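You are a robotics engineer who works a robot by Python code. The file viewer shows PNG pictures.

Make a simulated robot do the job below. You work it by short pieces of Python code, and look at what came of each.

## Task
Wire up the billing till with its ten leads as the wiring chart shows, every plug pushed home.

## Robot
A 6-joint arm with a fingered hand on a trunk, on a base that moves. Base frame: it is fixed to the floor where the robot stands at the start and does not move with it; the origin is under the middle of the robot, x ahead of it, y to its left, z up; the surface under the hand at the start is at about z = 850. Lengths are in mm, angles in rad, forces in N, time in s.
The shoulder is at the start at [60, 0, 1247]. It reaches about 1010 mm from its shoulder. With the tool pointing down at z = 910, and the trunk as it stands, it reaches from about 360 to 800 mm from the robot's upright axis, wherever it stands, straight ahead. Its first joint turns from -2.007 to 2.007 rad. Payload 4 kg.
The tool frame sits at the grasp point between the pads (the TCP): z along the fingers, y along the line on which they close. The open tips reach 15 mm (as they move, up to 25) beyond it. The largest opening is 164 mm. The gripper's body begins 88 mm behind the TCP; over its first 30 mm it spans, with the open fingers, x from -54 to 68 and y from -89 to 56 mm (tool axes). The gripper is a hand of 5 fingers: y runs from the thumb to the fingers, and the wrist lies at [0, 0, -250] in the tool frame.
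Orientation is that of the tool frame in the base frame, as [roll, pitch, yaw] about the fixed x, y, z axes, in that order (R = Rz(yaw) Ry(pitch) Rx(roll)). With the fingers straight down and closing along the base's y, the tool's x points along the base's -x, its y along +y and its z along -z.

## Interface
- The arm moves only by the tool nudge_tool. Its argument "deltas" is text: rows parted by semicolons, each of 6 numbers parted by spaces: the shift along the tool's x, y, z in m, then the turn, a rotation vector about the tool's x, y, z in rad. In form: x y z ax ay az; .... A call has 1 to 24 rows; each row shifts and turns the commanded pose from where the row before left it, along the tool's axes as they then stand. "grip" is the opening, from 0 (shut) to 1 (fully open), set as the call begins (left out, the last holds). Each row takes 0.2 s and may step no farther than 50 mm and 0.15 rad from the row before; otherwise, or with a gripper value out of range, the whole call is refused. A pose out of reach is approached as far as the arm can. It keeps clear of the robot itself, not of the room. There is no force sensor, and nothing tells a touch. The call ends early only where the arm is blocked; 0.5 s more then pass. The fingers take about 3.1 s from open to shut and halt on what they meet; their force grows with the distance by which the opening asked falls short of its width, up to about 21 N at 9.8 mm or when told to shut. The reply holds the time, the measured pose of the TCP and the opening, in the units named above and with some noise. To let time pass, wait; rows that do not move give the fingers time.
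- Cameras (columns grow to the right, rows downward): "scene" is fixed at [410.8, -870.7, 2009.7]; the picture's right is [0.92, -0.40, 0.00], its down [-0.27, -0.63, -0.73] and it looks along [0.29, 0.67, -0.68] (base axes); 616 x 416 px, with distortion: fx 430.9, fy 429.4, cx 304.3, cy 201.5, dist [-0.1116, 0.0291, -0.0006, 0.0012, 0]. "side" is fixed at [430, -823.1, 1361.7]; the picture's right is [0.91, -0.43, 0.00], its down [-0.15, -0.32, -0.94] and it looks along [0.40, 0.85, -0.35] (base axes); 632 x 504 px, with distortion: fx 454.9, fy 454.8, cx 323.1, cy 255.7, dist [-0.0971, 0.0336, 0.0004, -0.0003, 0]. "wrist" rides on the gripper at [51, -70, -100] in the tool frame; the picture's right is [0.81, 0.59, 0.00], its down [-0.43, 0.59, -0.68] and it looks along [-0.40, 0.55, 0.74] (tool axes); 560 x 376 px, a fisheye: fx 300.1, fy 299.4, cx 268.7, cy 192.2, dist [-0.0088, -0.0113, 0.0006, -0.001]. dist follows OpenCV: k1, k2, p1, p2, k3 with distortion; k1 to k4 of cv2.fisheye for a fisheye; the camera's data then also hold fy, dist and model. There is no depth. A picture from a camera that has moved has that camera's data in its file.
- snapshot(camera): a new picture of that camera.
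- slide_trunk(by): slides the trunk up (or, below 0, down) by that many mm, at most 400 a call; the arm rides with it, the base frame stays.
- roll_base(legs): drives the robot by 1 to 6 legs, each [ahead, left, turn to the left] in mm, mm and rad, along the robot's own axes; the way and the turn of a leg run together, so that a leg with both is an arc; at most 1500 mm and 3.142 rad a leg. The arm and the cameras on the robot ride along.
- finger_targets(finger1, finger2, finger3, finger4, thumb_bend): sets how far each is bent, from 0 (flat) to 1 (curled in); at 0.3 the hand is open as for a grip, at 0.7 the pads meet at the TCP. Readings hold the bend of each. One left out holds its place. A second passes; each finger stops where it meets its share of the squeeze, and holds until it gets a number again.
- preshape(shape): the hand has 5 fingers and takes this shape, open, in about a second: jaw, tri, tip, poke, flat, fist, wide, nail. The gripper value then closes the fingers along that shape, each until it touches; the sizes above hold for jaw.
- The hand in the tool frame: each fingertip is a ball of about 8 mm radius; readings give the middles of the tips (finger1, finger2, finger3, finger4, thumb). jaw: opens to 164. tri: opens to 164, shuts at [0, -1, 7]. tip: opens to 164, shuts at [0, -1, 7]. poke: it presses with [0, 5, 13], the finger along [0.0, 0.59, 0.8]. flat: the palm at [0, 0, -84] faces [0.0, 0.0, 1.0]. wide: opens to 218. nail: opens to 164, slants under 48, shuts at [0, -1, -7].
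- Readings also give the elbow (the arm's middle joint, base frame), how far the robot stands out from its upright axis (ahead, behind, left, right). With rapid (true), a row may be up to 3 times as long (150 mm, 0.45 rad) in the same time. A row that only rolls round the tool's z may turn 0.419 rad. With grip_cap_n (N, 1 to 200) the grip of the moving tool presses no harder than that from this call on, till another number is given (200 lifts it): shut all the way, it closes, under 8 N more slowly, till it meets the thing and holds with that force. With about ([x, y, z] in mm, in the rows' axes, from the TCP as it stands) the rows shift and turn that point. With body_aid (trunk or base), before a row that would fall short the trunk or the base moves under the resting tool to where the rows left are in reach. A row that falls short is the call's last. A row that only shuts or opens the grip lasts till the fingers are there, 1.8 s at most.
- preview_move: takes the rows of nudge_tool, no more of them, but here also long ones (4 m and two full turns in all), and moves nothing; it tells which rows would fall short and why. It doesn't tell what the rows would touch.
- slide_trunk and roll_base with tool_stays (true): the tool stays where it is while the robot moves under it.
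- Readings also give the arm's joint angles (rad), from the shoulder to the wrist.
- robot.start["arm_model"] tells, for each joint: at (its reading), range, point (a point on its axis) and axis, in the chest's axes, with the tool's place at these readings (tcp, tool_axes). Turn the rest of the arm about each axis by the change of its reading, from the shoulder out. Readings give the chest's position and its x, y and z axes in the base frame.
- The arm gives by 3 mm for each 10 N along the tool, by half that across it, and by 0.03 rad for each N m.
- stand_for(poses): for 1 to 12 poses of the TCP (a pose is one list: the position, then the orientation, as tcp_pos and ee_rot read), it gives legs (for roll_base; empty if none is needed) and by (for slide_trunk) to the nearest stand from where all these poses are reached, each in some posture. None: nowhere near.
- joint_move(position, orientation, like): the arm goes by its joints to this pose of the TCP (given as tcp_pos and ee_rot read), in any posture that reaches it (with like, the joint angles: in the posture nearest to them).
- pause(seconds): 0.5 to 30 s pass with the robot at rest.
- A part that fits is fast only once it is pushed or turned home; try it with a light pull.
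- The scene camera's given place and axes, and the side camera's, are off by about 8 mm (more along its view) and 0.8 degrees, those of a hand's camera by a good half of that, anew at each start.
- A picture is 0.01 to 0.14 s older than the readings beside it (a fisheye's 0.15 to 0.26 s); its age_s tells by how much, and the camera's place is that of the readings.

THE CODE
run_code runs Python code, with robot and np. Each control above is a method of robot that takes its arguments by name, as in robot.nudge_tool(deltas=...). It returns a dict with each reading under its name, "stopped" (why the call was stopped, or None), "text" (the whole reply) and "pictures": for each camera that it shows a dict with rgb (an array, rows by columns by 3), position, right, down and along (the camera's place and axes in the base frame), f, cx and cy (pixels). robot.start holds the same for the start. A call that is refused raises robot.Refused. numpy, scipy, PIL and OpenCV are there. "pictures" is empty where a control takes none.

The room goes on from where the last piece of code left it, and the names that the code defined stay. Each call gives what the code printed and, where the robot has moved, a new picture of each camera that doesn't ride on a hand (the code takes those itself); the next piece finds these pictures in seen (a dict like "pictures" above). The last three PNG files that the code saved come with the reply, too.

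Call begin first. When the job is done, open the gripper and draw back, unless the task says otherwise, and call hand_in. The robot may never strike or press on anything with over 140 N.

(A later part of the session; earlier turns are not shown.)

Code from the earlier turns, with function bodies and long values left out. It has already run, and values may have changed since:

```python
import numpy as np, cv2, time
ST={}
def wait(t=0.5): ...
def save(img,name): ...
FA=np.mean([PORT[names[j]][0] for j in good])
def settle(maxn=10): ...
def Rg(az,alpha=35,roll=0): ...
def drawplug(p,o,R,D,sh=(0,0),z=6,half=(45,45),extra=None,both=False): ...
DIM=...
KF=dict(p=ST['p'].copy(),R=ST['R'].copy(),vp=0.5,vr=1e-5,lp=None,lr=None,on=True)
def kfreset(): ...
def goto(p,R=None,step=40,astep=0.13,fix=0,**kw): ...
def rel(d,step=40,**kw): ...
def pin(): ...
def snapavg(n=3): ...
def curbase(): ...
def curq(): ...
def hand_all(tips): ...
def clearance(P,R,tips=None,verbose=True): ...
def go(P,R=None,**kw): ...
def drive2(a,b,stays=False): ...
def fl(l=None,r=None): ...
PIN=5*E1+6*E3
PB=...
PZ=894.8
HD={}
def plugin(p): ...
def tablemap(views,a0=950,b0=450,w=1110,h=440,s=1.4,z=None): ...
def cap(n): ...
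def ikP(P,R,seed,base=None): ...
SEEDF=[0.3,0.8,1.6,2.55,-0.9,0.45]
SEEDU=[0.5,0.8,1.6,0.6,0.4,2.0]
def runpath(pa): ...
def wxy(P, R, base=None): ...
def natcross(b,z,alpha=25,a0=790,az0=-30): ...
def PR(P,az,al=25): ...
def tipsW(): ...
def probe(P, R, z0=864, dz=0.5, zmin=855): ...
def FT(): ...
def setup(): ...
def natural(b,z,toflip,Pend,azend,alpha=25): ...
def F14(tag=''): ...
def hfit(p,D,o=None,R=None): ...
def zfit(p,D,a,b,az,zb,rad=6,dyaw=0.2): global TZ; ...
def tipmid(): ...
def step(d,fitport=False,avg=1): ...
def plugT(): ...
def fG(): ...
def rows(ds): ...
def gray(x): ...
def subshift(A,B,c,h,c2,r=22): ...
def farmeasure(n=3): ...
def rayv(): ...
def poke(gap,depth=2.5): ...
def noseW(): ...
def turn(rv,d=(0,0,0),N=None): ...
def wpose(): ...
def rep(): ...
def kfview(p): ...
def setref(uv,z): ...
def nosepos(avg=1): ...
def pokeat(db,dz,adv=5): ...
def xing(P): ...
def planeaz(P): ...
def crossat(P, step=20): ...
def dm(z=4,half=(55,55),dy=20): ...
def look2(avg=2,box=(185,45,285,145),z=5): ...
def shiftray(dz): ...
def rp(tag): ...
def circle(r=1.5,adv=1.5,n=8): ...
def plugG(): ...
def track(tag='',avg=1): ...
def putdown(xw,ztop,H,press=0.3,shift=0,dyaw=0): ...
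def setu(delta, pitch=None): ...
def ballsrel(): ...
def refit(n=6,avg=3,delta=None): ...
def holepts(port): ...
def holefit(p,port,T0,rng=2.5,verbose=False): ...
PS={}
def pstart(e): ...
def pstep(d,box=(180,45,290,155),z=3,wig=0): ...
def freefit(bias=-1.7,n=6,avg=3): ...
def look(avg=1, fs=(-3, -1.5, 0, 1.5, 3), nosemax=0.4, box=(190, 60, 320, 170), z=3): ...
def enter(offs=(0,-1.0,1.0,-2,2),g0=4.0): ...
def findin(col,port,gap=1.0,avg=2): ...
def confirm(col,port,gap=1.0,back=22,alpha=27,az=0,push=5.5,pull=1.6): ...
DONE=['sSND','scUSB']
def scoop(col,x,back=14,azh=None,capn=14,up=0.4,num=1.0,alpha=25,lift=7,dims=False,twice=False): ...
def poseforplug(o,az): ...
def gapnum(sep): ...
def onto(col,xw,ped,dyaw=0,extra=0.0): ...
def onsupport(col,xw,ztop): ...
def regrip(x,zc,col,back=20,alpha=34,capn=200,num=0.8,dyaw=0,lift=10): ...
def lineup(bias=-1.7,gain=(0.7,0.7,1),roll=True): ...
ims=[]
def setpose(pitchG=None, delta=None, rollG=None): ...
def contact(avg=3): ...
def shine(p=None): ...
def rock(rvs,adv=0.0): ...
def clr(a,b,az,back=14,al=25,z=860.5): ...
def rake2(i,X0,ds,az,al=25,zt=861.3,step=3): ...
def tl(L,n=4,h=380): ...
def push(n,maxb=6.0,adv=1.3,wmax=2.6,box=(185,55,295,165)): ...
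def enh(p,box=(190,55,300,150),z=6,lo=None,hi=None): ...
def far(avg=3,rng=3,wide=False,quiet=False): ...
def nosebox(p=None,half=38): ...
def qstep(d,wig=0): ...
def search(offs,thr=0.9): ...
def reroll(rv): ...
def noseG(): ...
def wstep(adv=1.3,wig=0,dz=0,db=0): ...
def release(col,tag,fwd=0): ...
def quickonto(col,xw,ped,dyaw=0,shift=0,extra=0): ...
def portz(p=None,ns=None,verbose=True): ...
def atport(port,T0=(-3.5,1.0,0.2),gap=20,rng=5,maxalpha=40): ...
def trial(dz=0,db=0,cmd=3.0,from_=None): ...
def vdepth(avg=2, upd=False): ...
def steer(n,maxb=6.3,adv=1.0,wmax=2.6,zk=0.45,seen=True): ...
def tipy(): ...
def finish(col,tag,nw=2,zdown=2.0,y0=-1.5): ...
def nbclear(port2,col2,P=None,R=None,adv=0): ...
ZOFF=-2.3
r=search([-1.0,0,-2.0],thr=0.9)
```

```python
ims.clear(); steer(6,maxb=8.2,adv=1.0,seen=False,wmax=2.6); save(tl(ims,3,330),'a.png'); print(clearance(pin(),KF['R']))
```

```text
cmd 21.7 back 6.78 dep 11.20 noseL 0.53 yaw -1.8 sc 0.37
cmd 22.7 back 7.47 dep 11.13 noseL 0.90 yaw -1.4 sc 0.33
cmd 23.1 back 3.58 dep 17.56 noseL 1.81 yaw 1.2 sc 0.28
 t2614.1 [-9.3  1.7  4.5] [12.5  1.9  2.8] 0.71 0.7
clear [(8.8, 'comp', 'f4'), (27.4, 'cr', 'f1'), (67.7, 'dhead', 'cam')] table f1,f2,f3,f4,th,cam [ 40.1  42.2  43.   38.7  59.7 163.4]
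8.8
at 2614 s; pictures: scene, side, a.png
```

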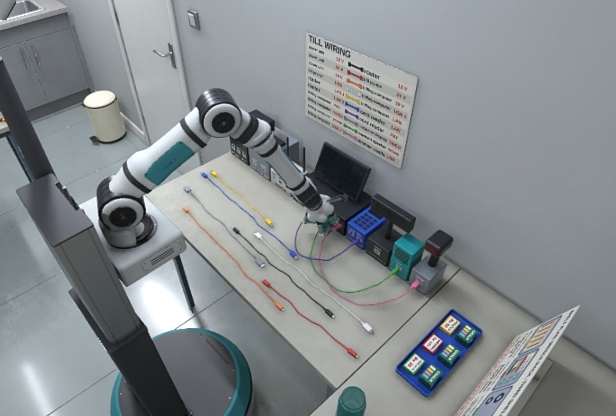

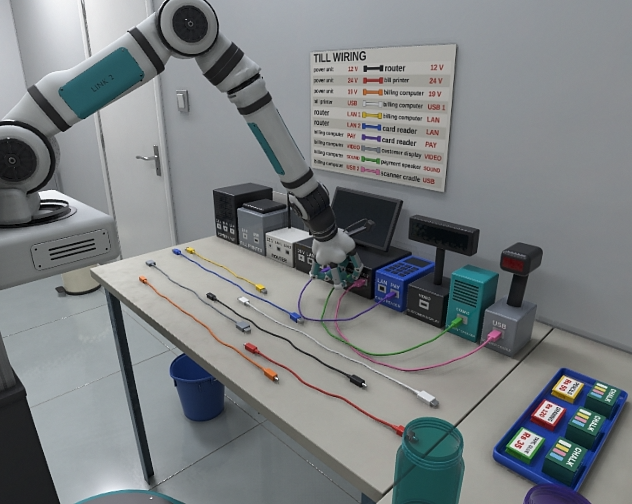

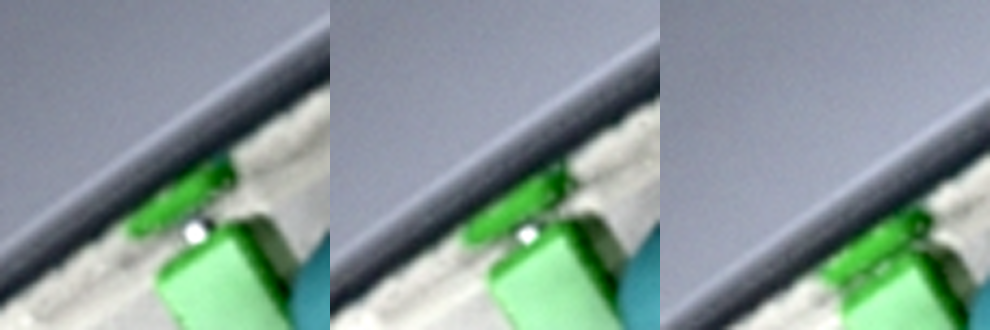

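```python
def blind(ws,adv=0.6,bx=None):
    bx=nosebox() if bx is None else bx; L=[]
    for w in ws: circle(w,adv); PS['cum']+=adv; wait(); L.append(enh(snapavg(2),box=bx,z=6))
    F14(); return L
bx=(205,95,285,175); L=blind((2.6,2.4,2.2),0.5,bx); save(tl(L,h=480),'a.png')
```

```text
t2623.9 [-10.6   1.9   3.4] [12.3  2.2  2.8] 0.7 0.7
at 2624 s; pictures: scene, side, a.png
```

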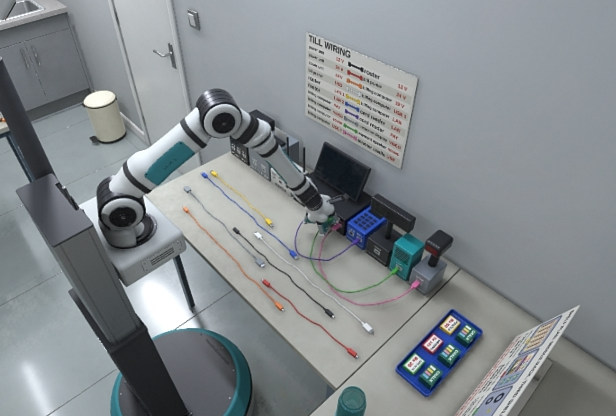

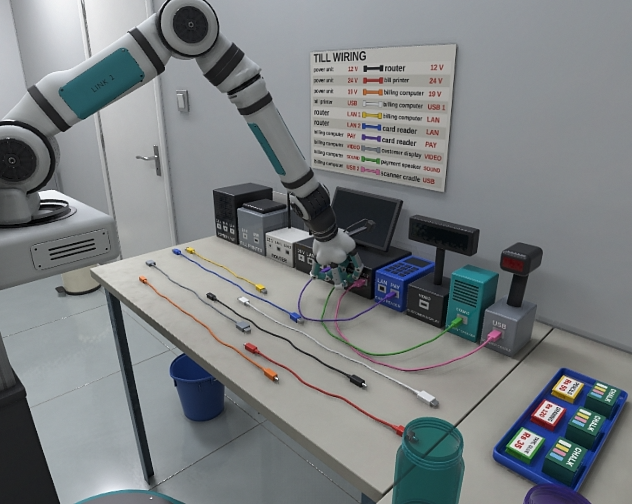

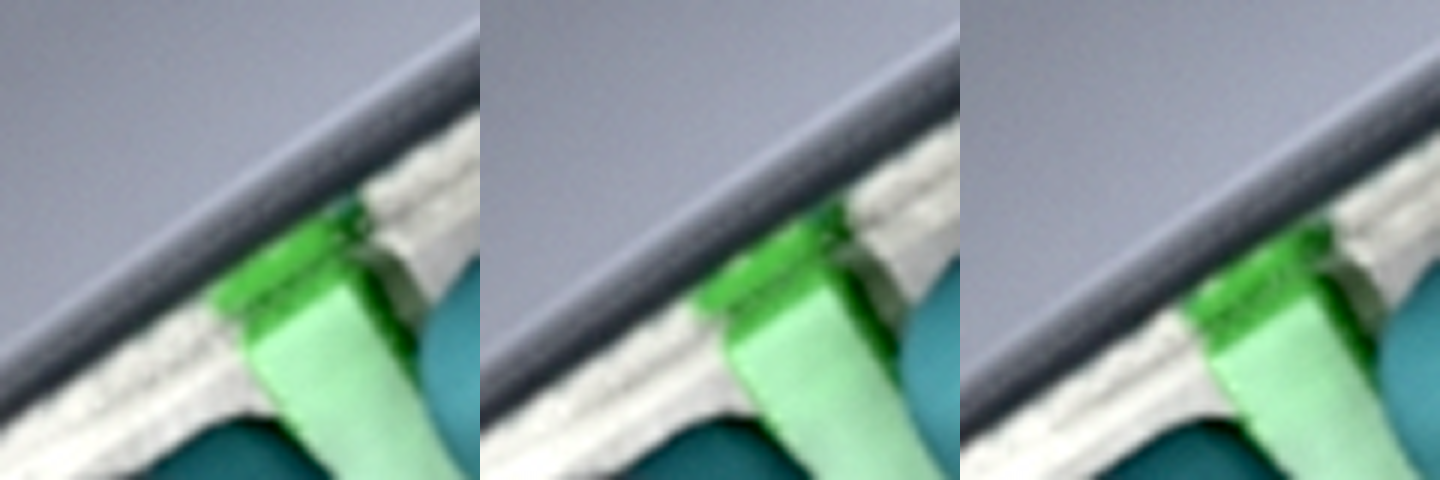

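```python
def release(col,tag,fwd=0):
    if fwd: rel([fwd,0,0])
    cap(14); v=gapnum(DIM[col][1]+19.5); fl(v,v); wait(1); rel([-16,0,1],step=4); rel([-10,0,22],step=10); KF['on']=True; wait(); kfreset(); p=snapavg(2)
    if tag not in DONE: DONE.append(tag)
    print(DONE); return enh(p,box=(160,10,300,150),z=3)
PS['b']=7.5; L=finish('green','cSND',nw=0,zdown=2.5,y0=-1.3); save(tl(L),'a.png')
```

```text
unloaded 9.8 [-1.7 -2.2 -3.4]
['sSND', 'scUSB', 'purpleR', 'cUSB2', 'cPAY', 'cSND']
at 2634 s; pictures: scene, side, a.png
```

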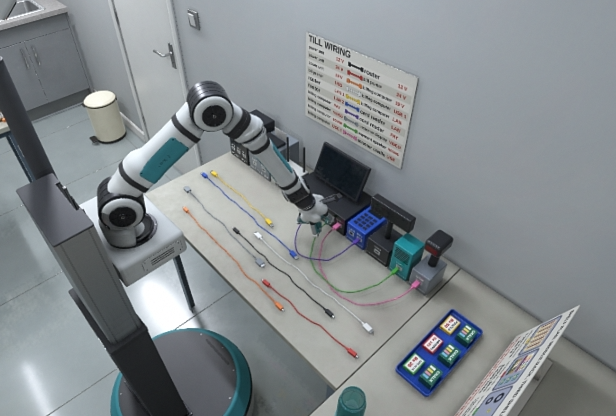

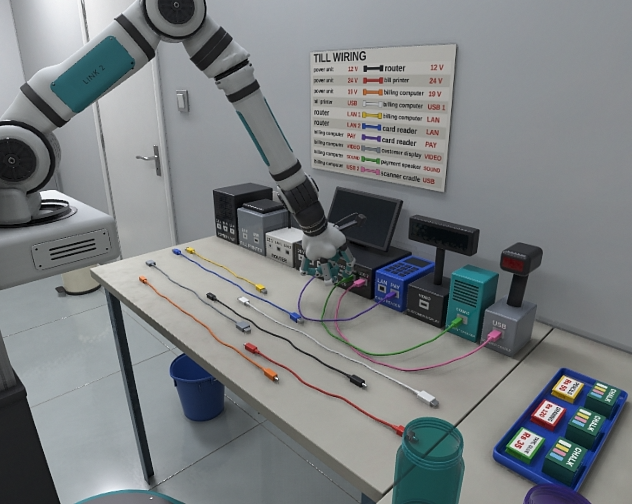

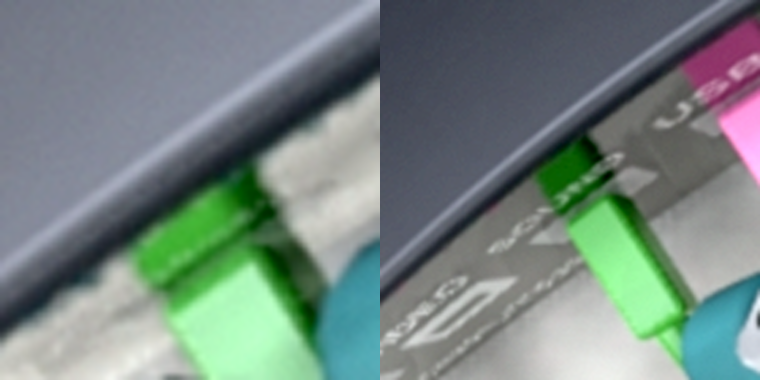

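```python
rel([-30,0,30],step=12)
for port in ('sSND','scUSB'):
    for al in (27,33,38):
        for az in (0,):
            P=np.array([934-20+7,PB[port],896]); R=Rg(az,al,0); print(port,al,az,end=' '); clearance(P,R); 
            print('   ',ikP(P,R,curq()), ikP(P,R,curq(),base=np.r_[curbase()[0],-250,curbase()[2:]]) if al==33 else '')
print(curbase())
```

```text
sSND 27 0 clear [(-4.2, 'schead', 'cam'), (7.5, 'spk', 'f1'), (14.4, 'sc', 'f1')] table f1,f2,f3,f4,th,cam [ 34.7  39.5  40.3  35.6  55.7 157.7]
    [0.81 1.26 0.92 0.53 0.67 2.  ] 
sSND 33 0 clear [(7.4, 'spk', 'f1'), (9.7, 'schead', 'cam'), (17.2, 'sc', 'f1')] table f1,f2,f3,f4,th,cam [ 34.7  34.4  35.2  35.6  52.4 158.1]
    [0.83 1.24 1.02 0.76 0.6  1.77] [0.55 0.94 1.66 1.45 0.27 1.25]
sSND 38 0 clear [(7.3, 'spk', 'f1'), (19.0, 'sc', 'f1'), (21.2, 'schead', 'cam')] table f1,f2,f3,f4,th,cam [ 34.8  30.2  30.9  35.6  49.4 157.4]
    [0.85 1.23 1.08 0.97 0.57 1.55] 
scUSB 27 0 clear [(7.5, 'sc', 'f1'), (8.6, 'schead', 'cam'), (14.4, 'spk', 'f4')] table f1,f2,f3,f4,th,cam [ 34.7  39.5  40.3  35.6  55.7 157.7]
    None 
scUSB 33 0 clear [(7.4, 'sc', 'f1'), (17.5, 'spk', 'f4'), (17.8, 'schead', 'cam')] table f1,f2,f3,f4,th,cam [ 34.7  34.4  35.2  35.6  52.4 158.1]
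    [0.91 1.56 0.38 0.57 0.89 1.97] [0.67 1.02 1.48 1.12 0.36 1.49]
scUSB 38 0 clear [(7.3, 'sc', 'f1'), (19.6, 'spk', 'f4'), (27.3, 'schead', 'cam')] table f1,f2,f3,f4,th,cam [ 34.8  30.2  30.9  35.6  49.4 157.4]
    [0.92 1.49 0.55 0.74 0.79 1.8 ] 
[ 239.47  -33.14    0.03 1254.5 ]
at 2635 s; pictures: scene, side
```

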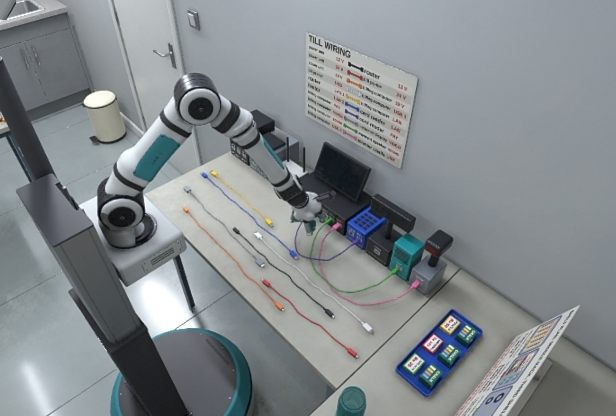

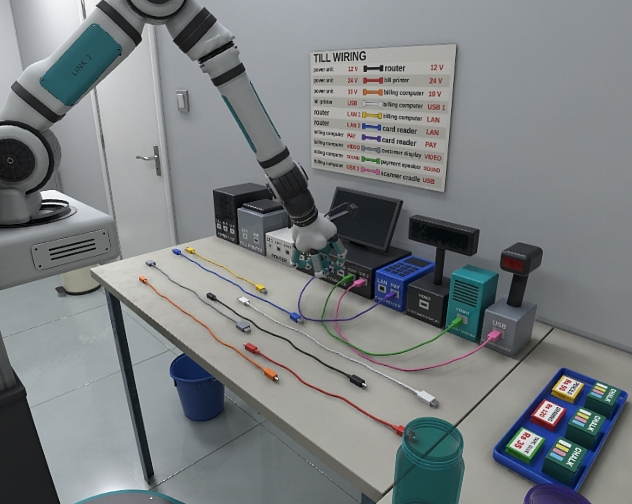

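```python
go([830,-215,960],Rg(5,36,0)); drive2(239.5,-230)
ZOFF=0.2; HD['port']='sSND'; HD['T']=np.array([-3,1,0.2]); v=gapnum(33); fl(v,v)
go([872,-521,915],Rg(0,37,0)); wait(); p=kfview(snapavg(3)); HD['pk']=p
print(portz(p,['sSND','dVID','scUSB'])); ow=findin('green','sSND',gap=9)
o,R=plugin(HD['p']); save(tl([drawplug(HD['p'],o,R,DIM['green'],z=5,half=(45,45)),p['rgb']]),'a.png'); print(curq())
```

```text
t 2638.6 p [ 822.34 -411.36  961.1 ] z [ 0.59  0.05 -0.81] y [-0.81 -0.07 -0.59] q [0.511, 0.602, 0.0, 2.143, 2.005, 0.354, 0.639] base [ 239.56 -229.03    0.04] chest 1254.3
port free z [[-1.6, 1.1, -3.0], [-1.6, 1.1, -2.9], [-1.7, 1.0, -2.8]]
[-1.63  1.08 -2.88]
plug front at [ 927.3 -520.9  894.1] sc 0.58
[0.65 0.84 1.83 1.78 0.37 0.83]
at 2643 s; pictures: scene, side, a.png
```

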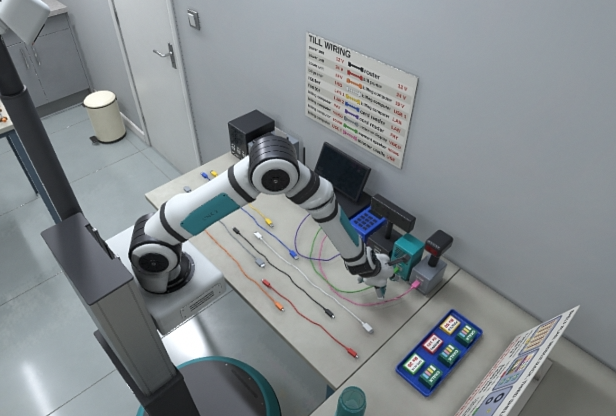

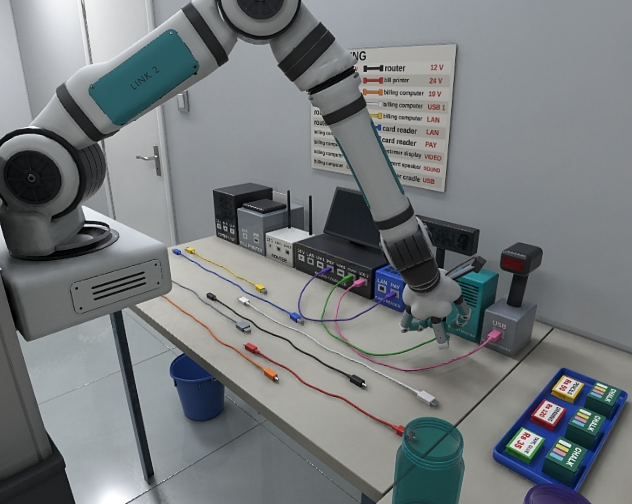

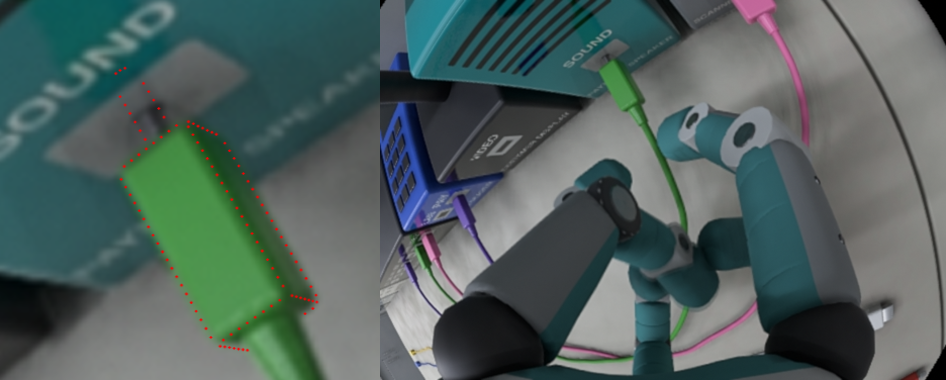

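```python
def regrab(col,port,gap,back=21,alpha=37,az=0,z=894.0):
    KF['on']=True
    ow=findin(col,port,gap); R=Rg(az,alpha,0); C=ow-[back,0,0]; C[2]=z
    x=C-R@np.array([0,-5.,7.]); print('clear',clearance(x+R@PIN+[gap+5,0,0],R,verbose=False).round(1))
    goto(x+[-8,0,6],R,step=5,astep=0.05); goto(x,R,step=3,fix=1); wait(); ow=findin(col,port,gap)
    db=ow[1]-(KF['p']+KF['R']@tipmid())[1]-1.3
    if abs(db)>0.9: rel([0,db*0.8,0]); wait(); findin(col,port,gap)
    KF['on']=False; ims.clear(); print('balls',ballsrel())
    cap(4); fl(0.72,0.72); settle(); cap(200); fl(0.8,0.8); settle(); fl(0.8,0.8); settle(); F14('grip')
    f0=look(nosemax=0.05)[0][0]; ims[-1]=enh(HD['p'],box=nosebox(),z=5)
    PS.update(f0=f0,cum=0,b=0,zb=0,dep=0); print(fG(),wpose())
HD['T']=np.array([-2.5,0.5,-1.0]); ZOFF=-1.0
regrab('green','sSND',7.5); steer(4,maxb=5,adv=1.8,seen=False); save(tl(ims,5,300),'a.png')
```

```text
plug front at [ 927.8 -520.5  893. ] sc 0.59
clear 9.8
plug front at [ 927.6 -520.9  895. ] sc 0.57
plug front at [ 927.4 -521.5  895.2] sc 0.53
balls [-20.3  -0.1   0.3]
grip t2657.4 [-10.8  -1.6   6.8] [12.1 -3.   7. ] 0.68 0.68
(array([19.32,  1.18, -3.7 ]), array([ 0. , 11.5,  1.4])) [-0.3 -0.4  1.3]
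cmd 1.8 back 1.04 dep 0.19 noseL 0.86 yaw 1.0 sc 0.44
cmd 3.6 back 2.11 dep 0.33 noseL 0.38 yaw 0.7 sc 0.43
cmd 5.4 back 3.33 dep 0.24 noseL -0.15 yaw 0.5 sc 0.40
cmd 7.2 back 4.09 dep 0.86 noseL -0.63 yaw 0.5 sc 0.38
 t2668.7 [-9.7  0.5  6.3] [13.8  1.   6.5] 0.7 0.68
at 2669 s; pictures: scene, side, a.png
```

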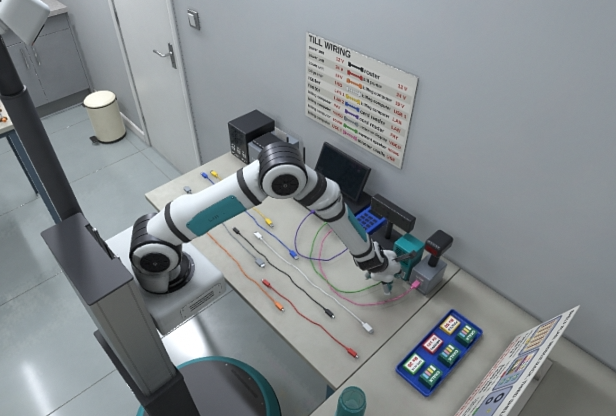

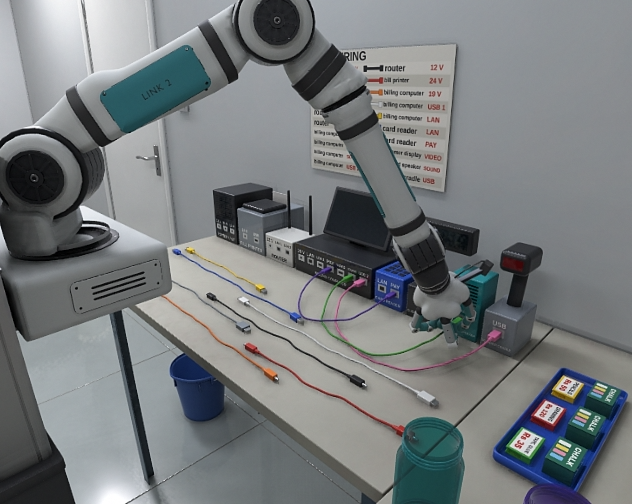

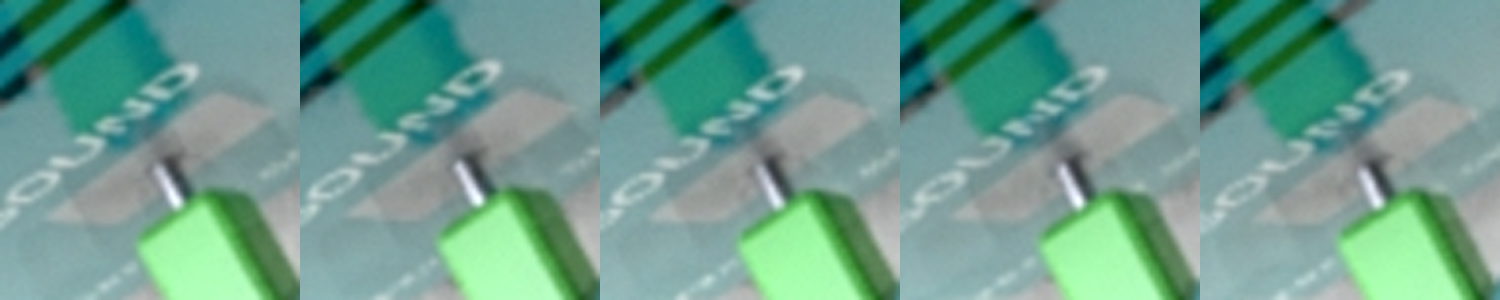

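```python
def steer(n,maxb=6.3,adv=1.0,wmax=2.6,zk=0.45,seen=False,minsc=0.3):
    PS.setdefault('zb',PS['b'])
    for k in range(n):
        err=noseG()-(PS['l0']-0.39*zk*PS['b']); db=float(np.clip(0.6*err,-0.9,0.9)); dz=zk*(PS['b']-PS['zb']); PS['zb']=PS['b']
        w=min(wmax,0.5+0.6*PS['b']) if PS['b']>0.6 else 0
        a_=adv if PS['b']<maxb-0.8 else 0.5; b0=PS['b']
        b=wstep(a_,w,db=db,dz=dz)
        if seen: vdepth(1)
        if abs(b-b0)>1.9: PS['b']=b0+0.3; print('tracker jump'); break
        if b>maxb or HD['score']<minsc: break
    F14()
PS['l0']=1.4; ims.clear(); steer(8,maxb=7.5,adv=1.1,minsc=0.25); save(tl(ims,4,300),'a.png')
```

```text
cmd 8.3 back 4.50 dep 1.33 noseL 0.33 yaw 1.7 sc 0.36
cmd 9.4 back 4.96 dep 1.71 noseL 0.61 yaw 2.4 sc 0.36
cmd 10.5 back 5.07 dep 2.64 noseL 0.01 yaw 1.2 sc 0.41
cmd 11.6 back 5.76 dep 2.67 noseL 0.95 yaw 2.6 sc 0.36
cmd 12.7 back 6.35 dep 2.86 noseL 0.59 yaw 2.4 sc 0.37
cmd 13.8 back 7.20 dep 2.64 noseL 0.94 yaw 2.9 sc 0.37
cmd 14.3 back 7.58 dep 2.55 noseL -0.21 yaw 2.2 sc 0.31
 t2690.4 [-9.9  2.8  5.2] [13.1  1.9  6.1] 0.7 0.68
at 2690 s; pictures: scene, side, a.png
```

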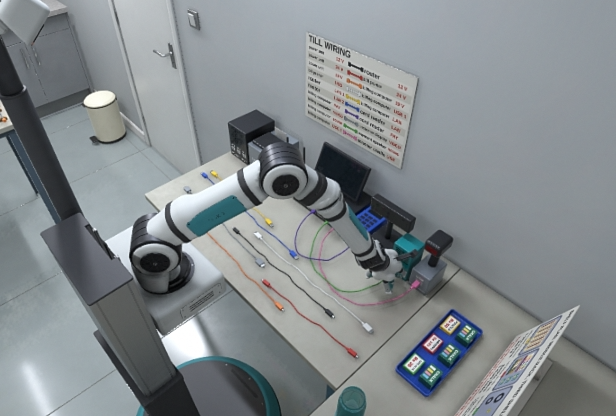

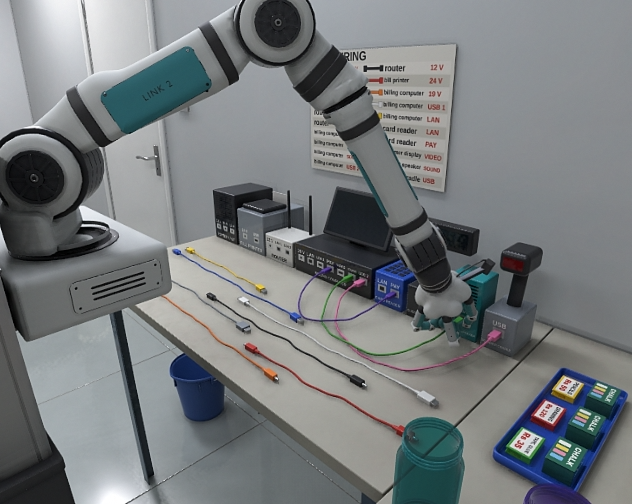

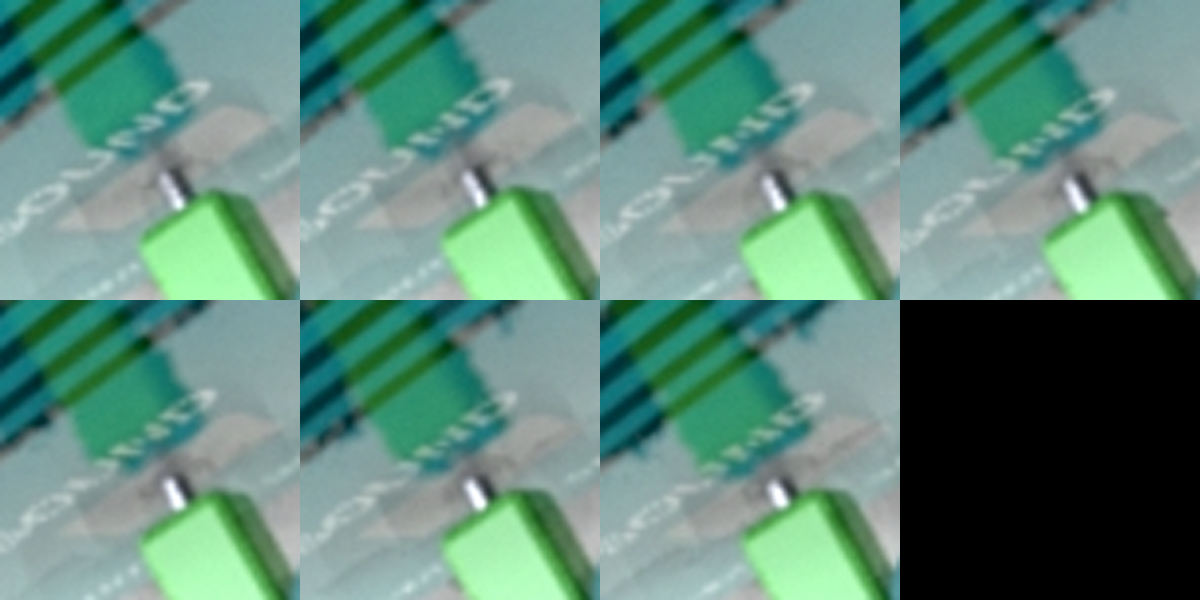

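```python
ims.clear(); wstep(0.1,2.6,dz=2.5,db=-0.8); wstep(0.4,2.8); wstep(0.4,2.8,dz=1.0); wstep(0.4,2.8); F14(); save(tl(ims,4,300),'a.png'); clearance(pin(),KF['R'])
```

```text
cmd 14.4 back 7.17 dep 3.29 noseL 0.17 yaw 2.5 sc 0.30
cmd 14.8 back 7.31 dep 3.47 noseL 0.40 yaw 2.8 sc 0.28
cmd 15.2 back 7.38 dep 3.76 noseL -0.16 yaw 1.9 sc 0.27
cmd 15.6 back 7.39 dep 4.15 noseL 0.19 yaw 2.0 sc 0.33
 t2702.2 [-9.9  1.5  6.8] [13.2  1.2  5.8] 0.7 0.68
clear [(14.9, 'spk', 'f4'), (21.0, 'schead', 'cam'), (22.5, 'sc', 'f1')] table f1,f2,f3,f4,th,cam [ 34.1  33.4  34.   33.1  53.  159.9]
at 2702 s; pictures: scene, side, a.png
```

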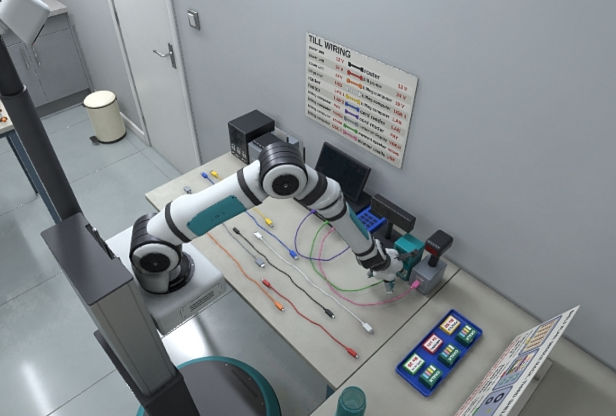

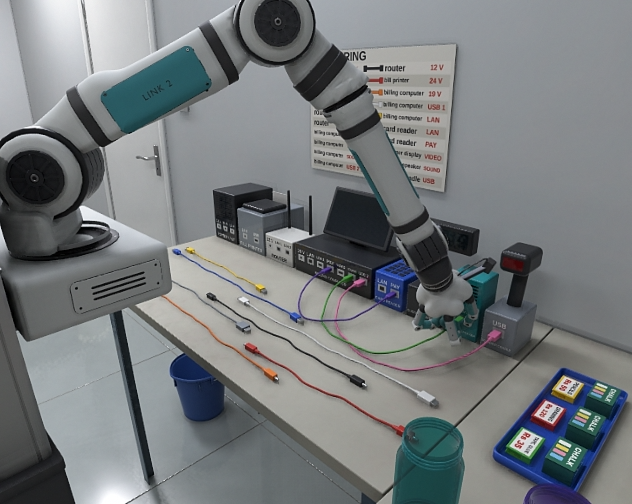

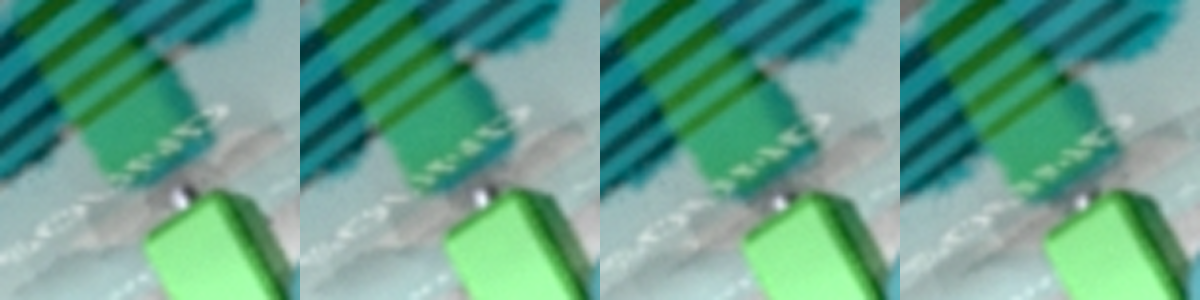

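```python
bx=nosebox(); L=blind((2.8,2.8,2.8,2.8,2.6,2.4),0.45,bx); save(tl(L,3,400),'a.png')
```

```text
t2721.9 [-10.2   1.2   6. ] [13.2  1.2  5.8] 0.7 0.68
at 2722 s; pictures: scene, side, a.png
```

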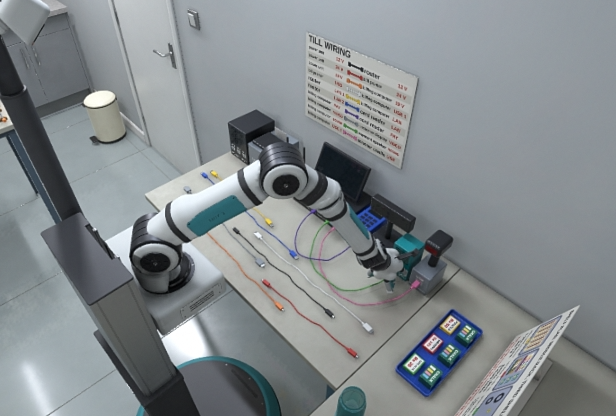

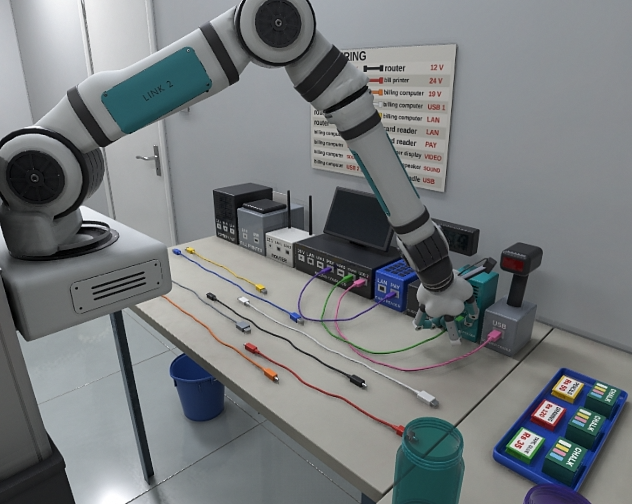

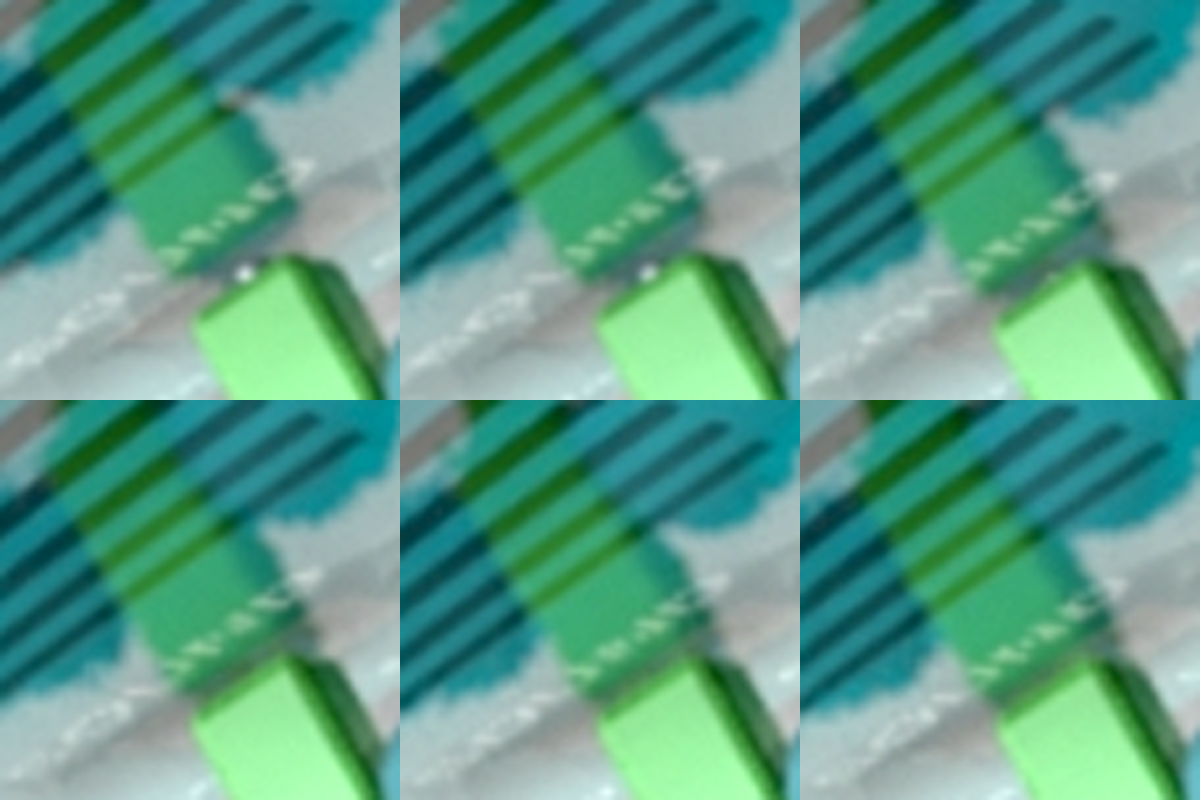

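```python
L=blind((2.8,2.6,2.0),0.4,bx); PS['b']=8; L+=finish('green','sSND',nw=0,zdown=4.5,y0=-1.8); save(tl(L,3,400),'a.png')
```

```text
t2731.4 [-10.2   1.2   6. ] [13.1  0.2  5.8] 0.7 0.68
unloaded 8.4 [-1.9 -3. ]
['sSND', 'scUSB', 'purpleR', 'cUSB2', 'cPAY', 'cSND']
at 2741 s; pictures: scene, side, a.png
```

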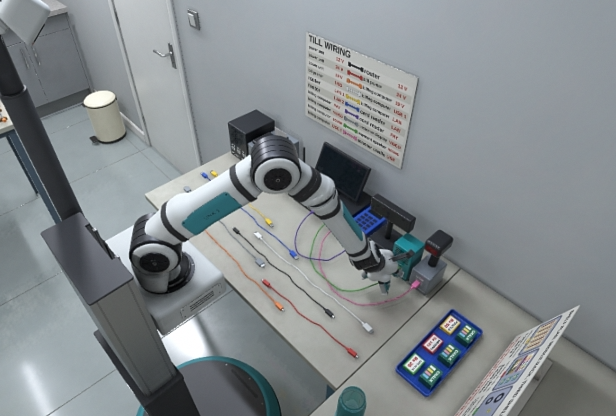

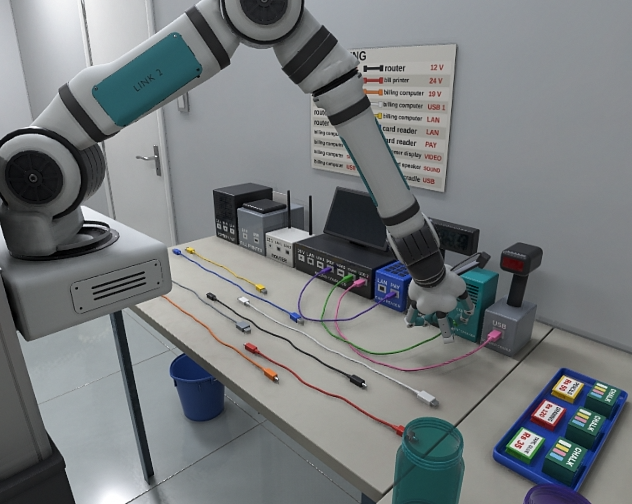

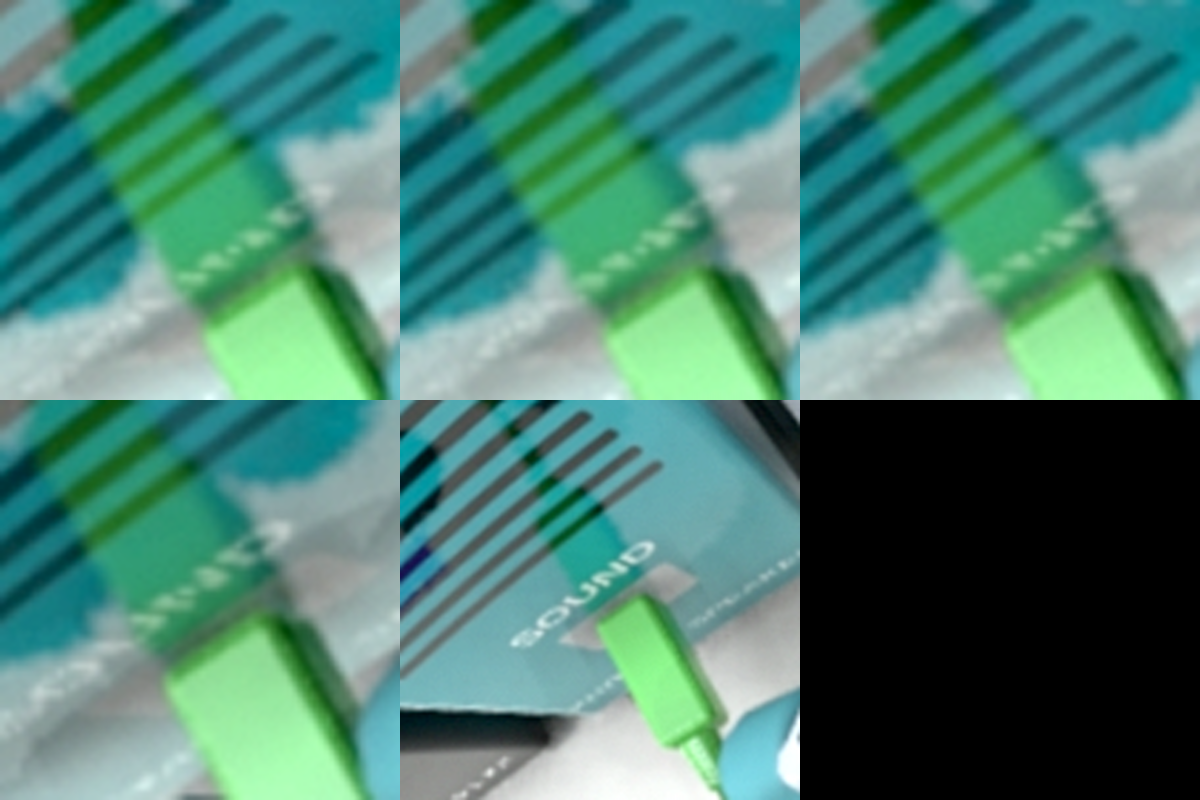

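```python
def regrab(col,port,gap,back=21,alpha=37,az=0,z=894.0):
    KF['on']=True
    ow=findin(col,port,gap); R=Rg(az,alpha,0); C=ow-[back,0,0]; C[2]=z
    x=C-R@np.array([0,-5.,7.]); print('clear',clearance(x+R@PIN+[gap+5,0,0],R,verbose=False).round(1))
    goto(x+[-8,0,6],R,step=5,astep=0.05); goto(x,R,step=3,fix=1); wait(); ow=findin(col,port,gap)
    db=ow[1]-(KF['p']+KF['R']@tipmid())[1]-1.6
    if abs(db)>0.9: rel([0,db*0.6,0]); wait(); findin(col,port,gap)
    KF['on']=False; ims.clear(); print('balls',ballsrel())
    cap(4); fl(0.72,0.72); settle(); t0=tipmid(); cap(200); fl(0.8,0.8); settle(); rel([1.5,0,1.2]); fl(0.8,0.8); settle(); F14('grip')
    f0=look(nosemax=0.05)[0][0]; ims[-1]=enh(HD['p'],box=nosebox(),z=5)
    PS.update(f0=f0,cum=0,b=0,zb=0,dep=0,l0=noseG()); print(fG(),wpose())
rel([-15,0,10],step=8); v=gapnum(37); fl(v,v)
HD['port']='scUSB'; HD['T']=np.array([-2.0,0.5,-1.0])
go([868,-602,922],Rg(0,37,0)); go([872,-602,913],Rg(0,37,0)); wait()
regrab('pink','scUSB',1.0); steer(4,maxb=6.5,adv=2.2,minsc=0.2); save(tl(ims,5,300),'a.png')
```

```text
plug front at [ 931.7 -601.1  894.1] sc 0.49
clear 10.5
plug front at [ 932.5 -601.6  893.2] sc 0.48
plug front at [ 933.4 -600.3  892.3] sc 0.36
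balls [-21.5  -1.9   2.9]
grip t2760.3 [-13.2  -2.8   5.7] [14.9 -3.8  6.1] 0.68 0.66
(array([20.96,  1.07, -7.09]), array([-0.4, 12.4, -1. ])) [-0.2  0.4 -0.9]
cmd 2.2 back 1.55 dep -0.20 noseL 0.77 yaw -1.1 sc 0.31
cmd 4.4 back 3.10 dep -0.41 noseL -0.05 yaw -2.0 sc 0.27
cmd 6.6 back 5.07 dep -1.26 noseL 0.50 yaw -0.1 sc 0.32
tracker jump
 t2767.8 [-13.    0.5   5.1] [14.2 -0.9  6.2] 0.69 0.67
at 2768 s; pictures: scene, side, a.png
```

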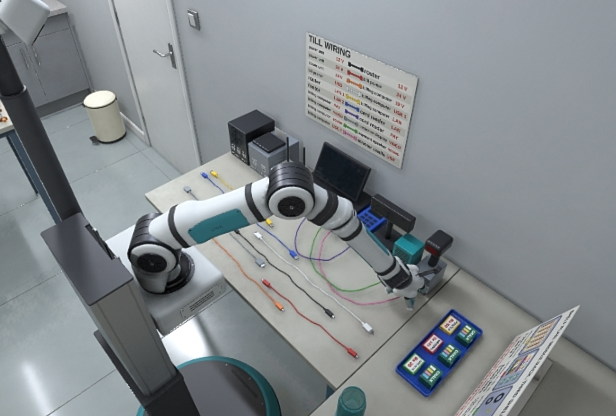

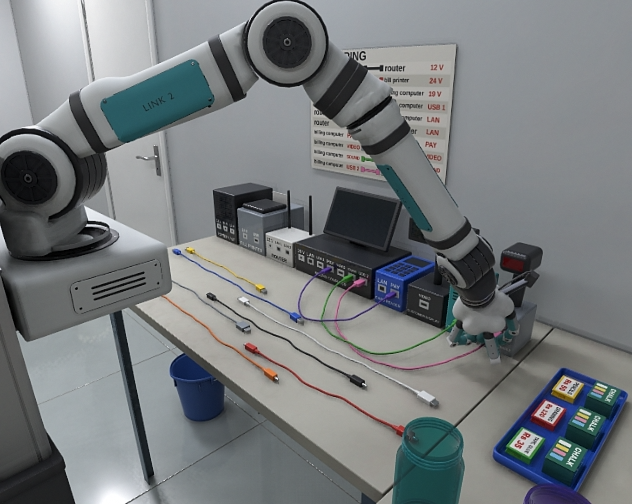

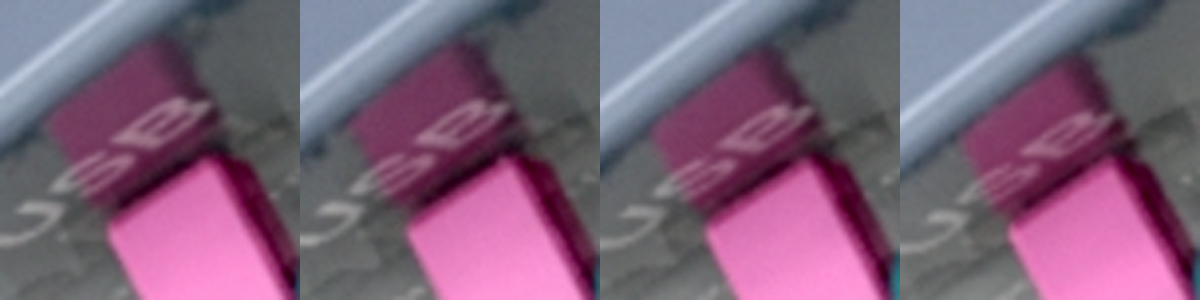

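```python
bx=nosebox(); rel([1.2,0,1.8]); L=blind((2.6,2.6,2.6,2.6),0.6,bx); save(tl(L,4,400),'a.png')
```

```text
t2781.8 [-13.6   2.2   4.5] [14.9  0.4  6.1] 0.69 0.67
at 2782 s; pictures: scene, side, a.png
```

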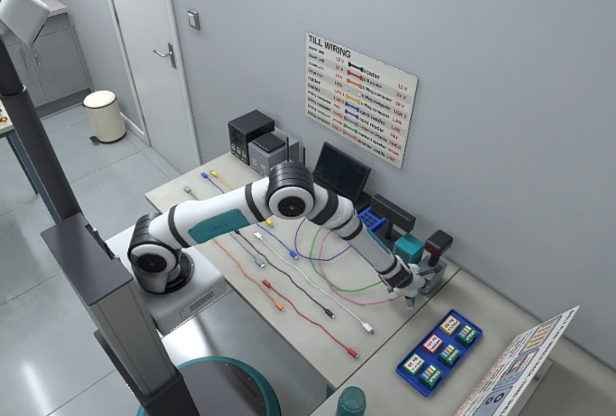

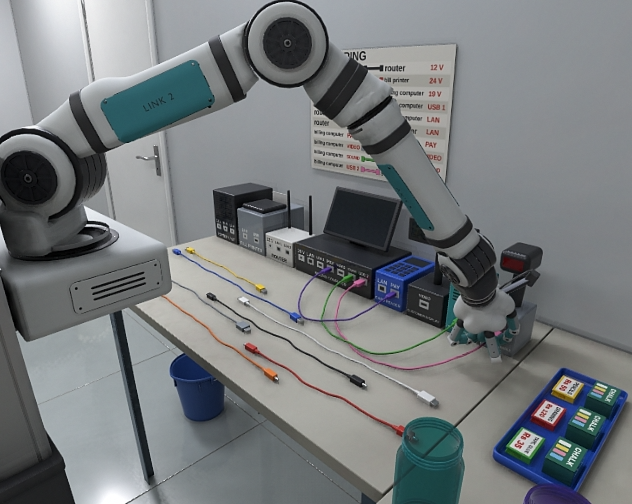

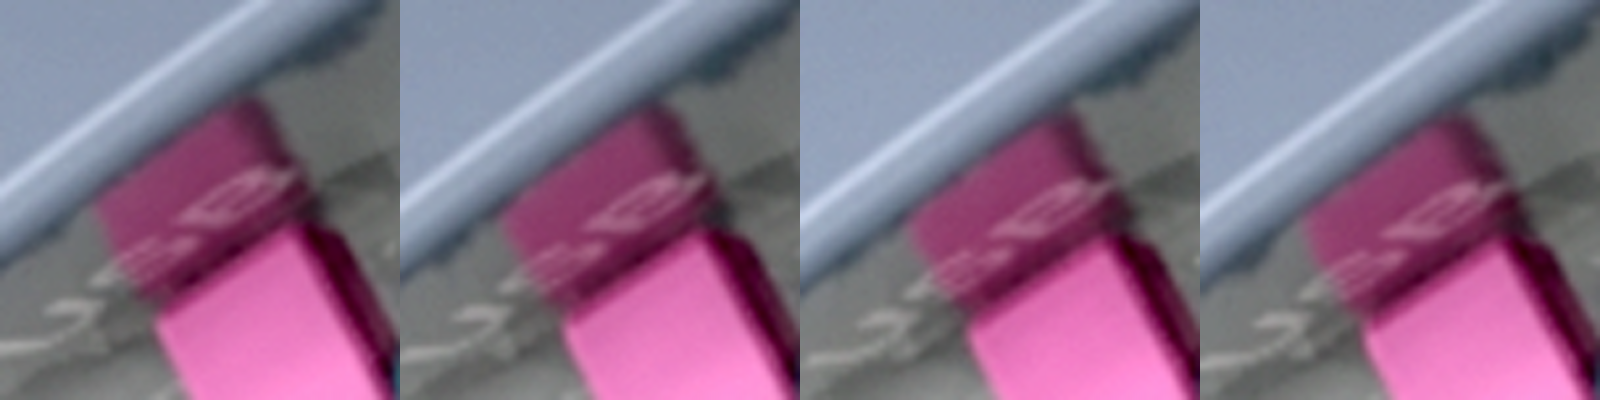

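```python
PS['b']=6.5; L=finish('pink','scUSB',nw=0,zdown=2.5,y0=-2.3)
rel([-30,0,30],step=12); V=[]
for P,az in (([760,-520,985],-5),([700,-380,985],10),([720,-240,985],25),([600,-260,985],25)):
    go(P,Rg(az,20,0)); wait(); V.append(kfview(snapavg(1))); print(curq())
save(tl(L),'b.png'); save(tablemap(V,a0=900,b0=-40,w=620,h=380,s=2.2),'a.png')
```

```text
unloaded 9.3 [-1.8 -2.8 -3.6]
['sSND', 'scUSB', 'purpleR', 'cUSB2', 'cPAY', 'cSND']
[0.68 0.52 2.04 0.58 0.34 2.05]
[0.53 0.33 2.4  1.01 0.25 1.5 ]
[0.18 0.31 2.42 1.05 0.22 1.55]
would fall short: row 1 (row 1: joint 3 at its end (1 is at the shoulder); short by 71.0 mm and 0.0 rad; the last pose is in reach with the trunk moved by 200.0 mm; with body_aid the robot looks for a place from which the rows are in reach)
fingertips at the last pose, as now bent (base frame): [[664.0, -61.0, 986.0], [635.0, -88.0, 1012.0], [613.0, -65.0, 1012.0], [640.0, -36.0, 985.0], [618.0, -82.0, 1018.0]]
Traceback (most recent call last):
  File "code274", line 4, in <module>
    go(P,Rg(az,20,0)); wait(); V.append(kfview(snapavg(1))); print(curq())
    ~~^^^^^^^^^^^^^^^
  File "code39", line 6, in go
    if not check(np.array(P,float)-R@PIN,R): raise RuntimeError('reach')
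                                             ^^^^^^^^^^^^^^^^^^^^^^^^^^^
RuntimeError: reach
at 2801 s; pictures: scene, side
```

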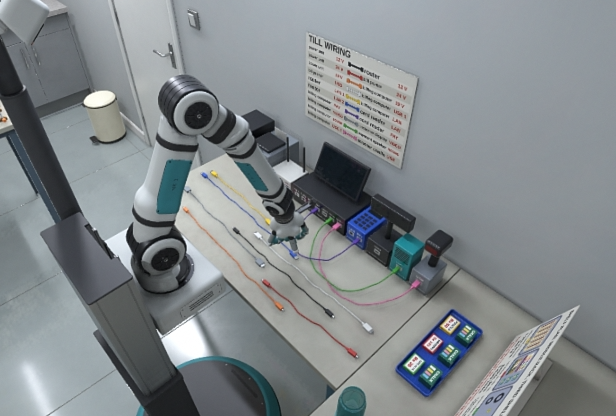

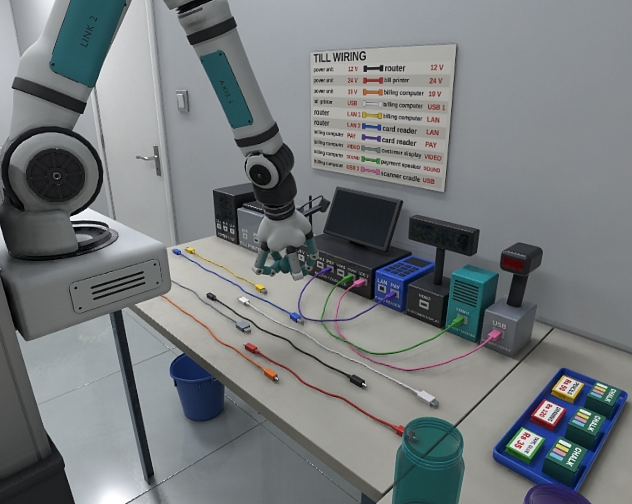

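```python
save(tl(L),'b.png'); save(tablemap(V,a0=900,b0=-40,w=620,h=380,s=2.2),'a.png')
for nm,P,az in (('blueR',[748,-210,861],-90),('grayR',[633,-163,861],-90),('orangeR',[570,-330,861],-90),('redL',[593,-255,861],90),('blackR',[662,-465,861],-90)):
    for ba,bb in ((239,-229),(160,-229),(120,-150)):
        print(nm,ba,bb,ikP(P,Rg(az,27,0),SEEDF if az<0 else SEEDU,base=np.r_[ba,bb,curbase()[2:]]),end=' | ')
    print()
```

```text
blueR 239 -229 [-0.26  0.87  1.92  2.36 -0.66  2.57] | blueR 160 -229 [-0.22  0.98  1.65  2.46 -0.77  2.39] | blueR 120 -150 [-0.07  1.02  1.55  2.43 -0.76  2.25] | 
grayR 239 -229 [-0.47  0.78  2.19  2.32 -0.57  2.86] | grayR 160 -229 [-0.38  0.85  1.97  2.4  -0.66  2.66] | grayR 120 -150 [-0.19  0.86  1.93  2.3  -0.64  2.56] | 
orangeR 239 -229 [-0.03  0.73  2.49  1.5  -0.47  3.3 ] | orangeR 160 -229 [-0.02  0.76  2.28  1.83 -0.49  2.91] | orangeR 120 -150 [ 0.19  0.79  2.15  1.81 -0.48  2.71] | 
redL 239 -229 [0.5  0.74 2.34 1.01 0.5  0.11] | redL 160 -229 [0.41 0.79 2.14 0.88 0.58 0.37] | redL 120 -150 [0.54 0.87 1.92 0.66 0.71 0.49] | 
blackR 239 -229 [ 0.35  0.78  2.19  1.61 -0.45  2.76] | blackR 160 -229 [ 0.29  0.85  1.96  1.95 -0.49  2.43] | blackR 120 -150 [ 0.42  0.94  1.75  2.09 -0.51  2.14] |
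at 2801 s; pictures: b.png, a.png
```

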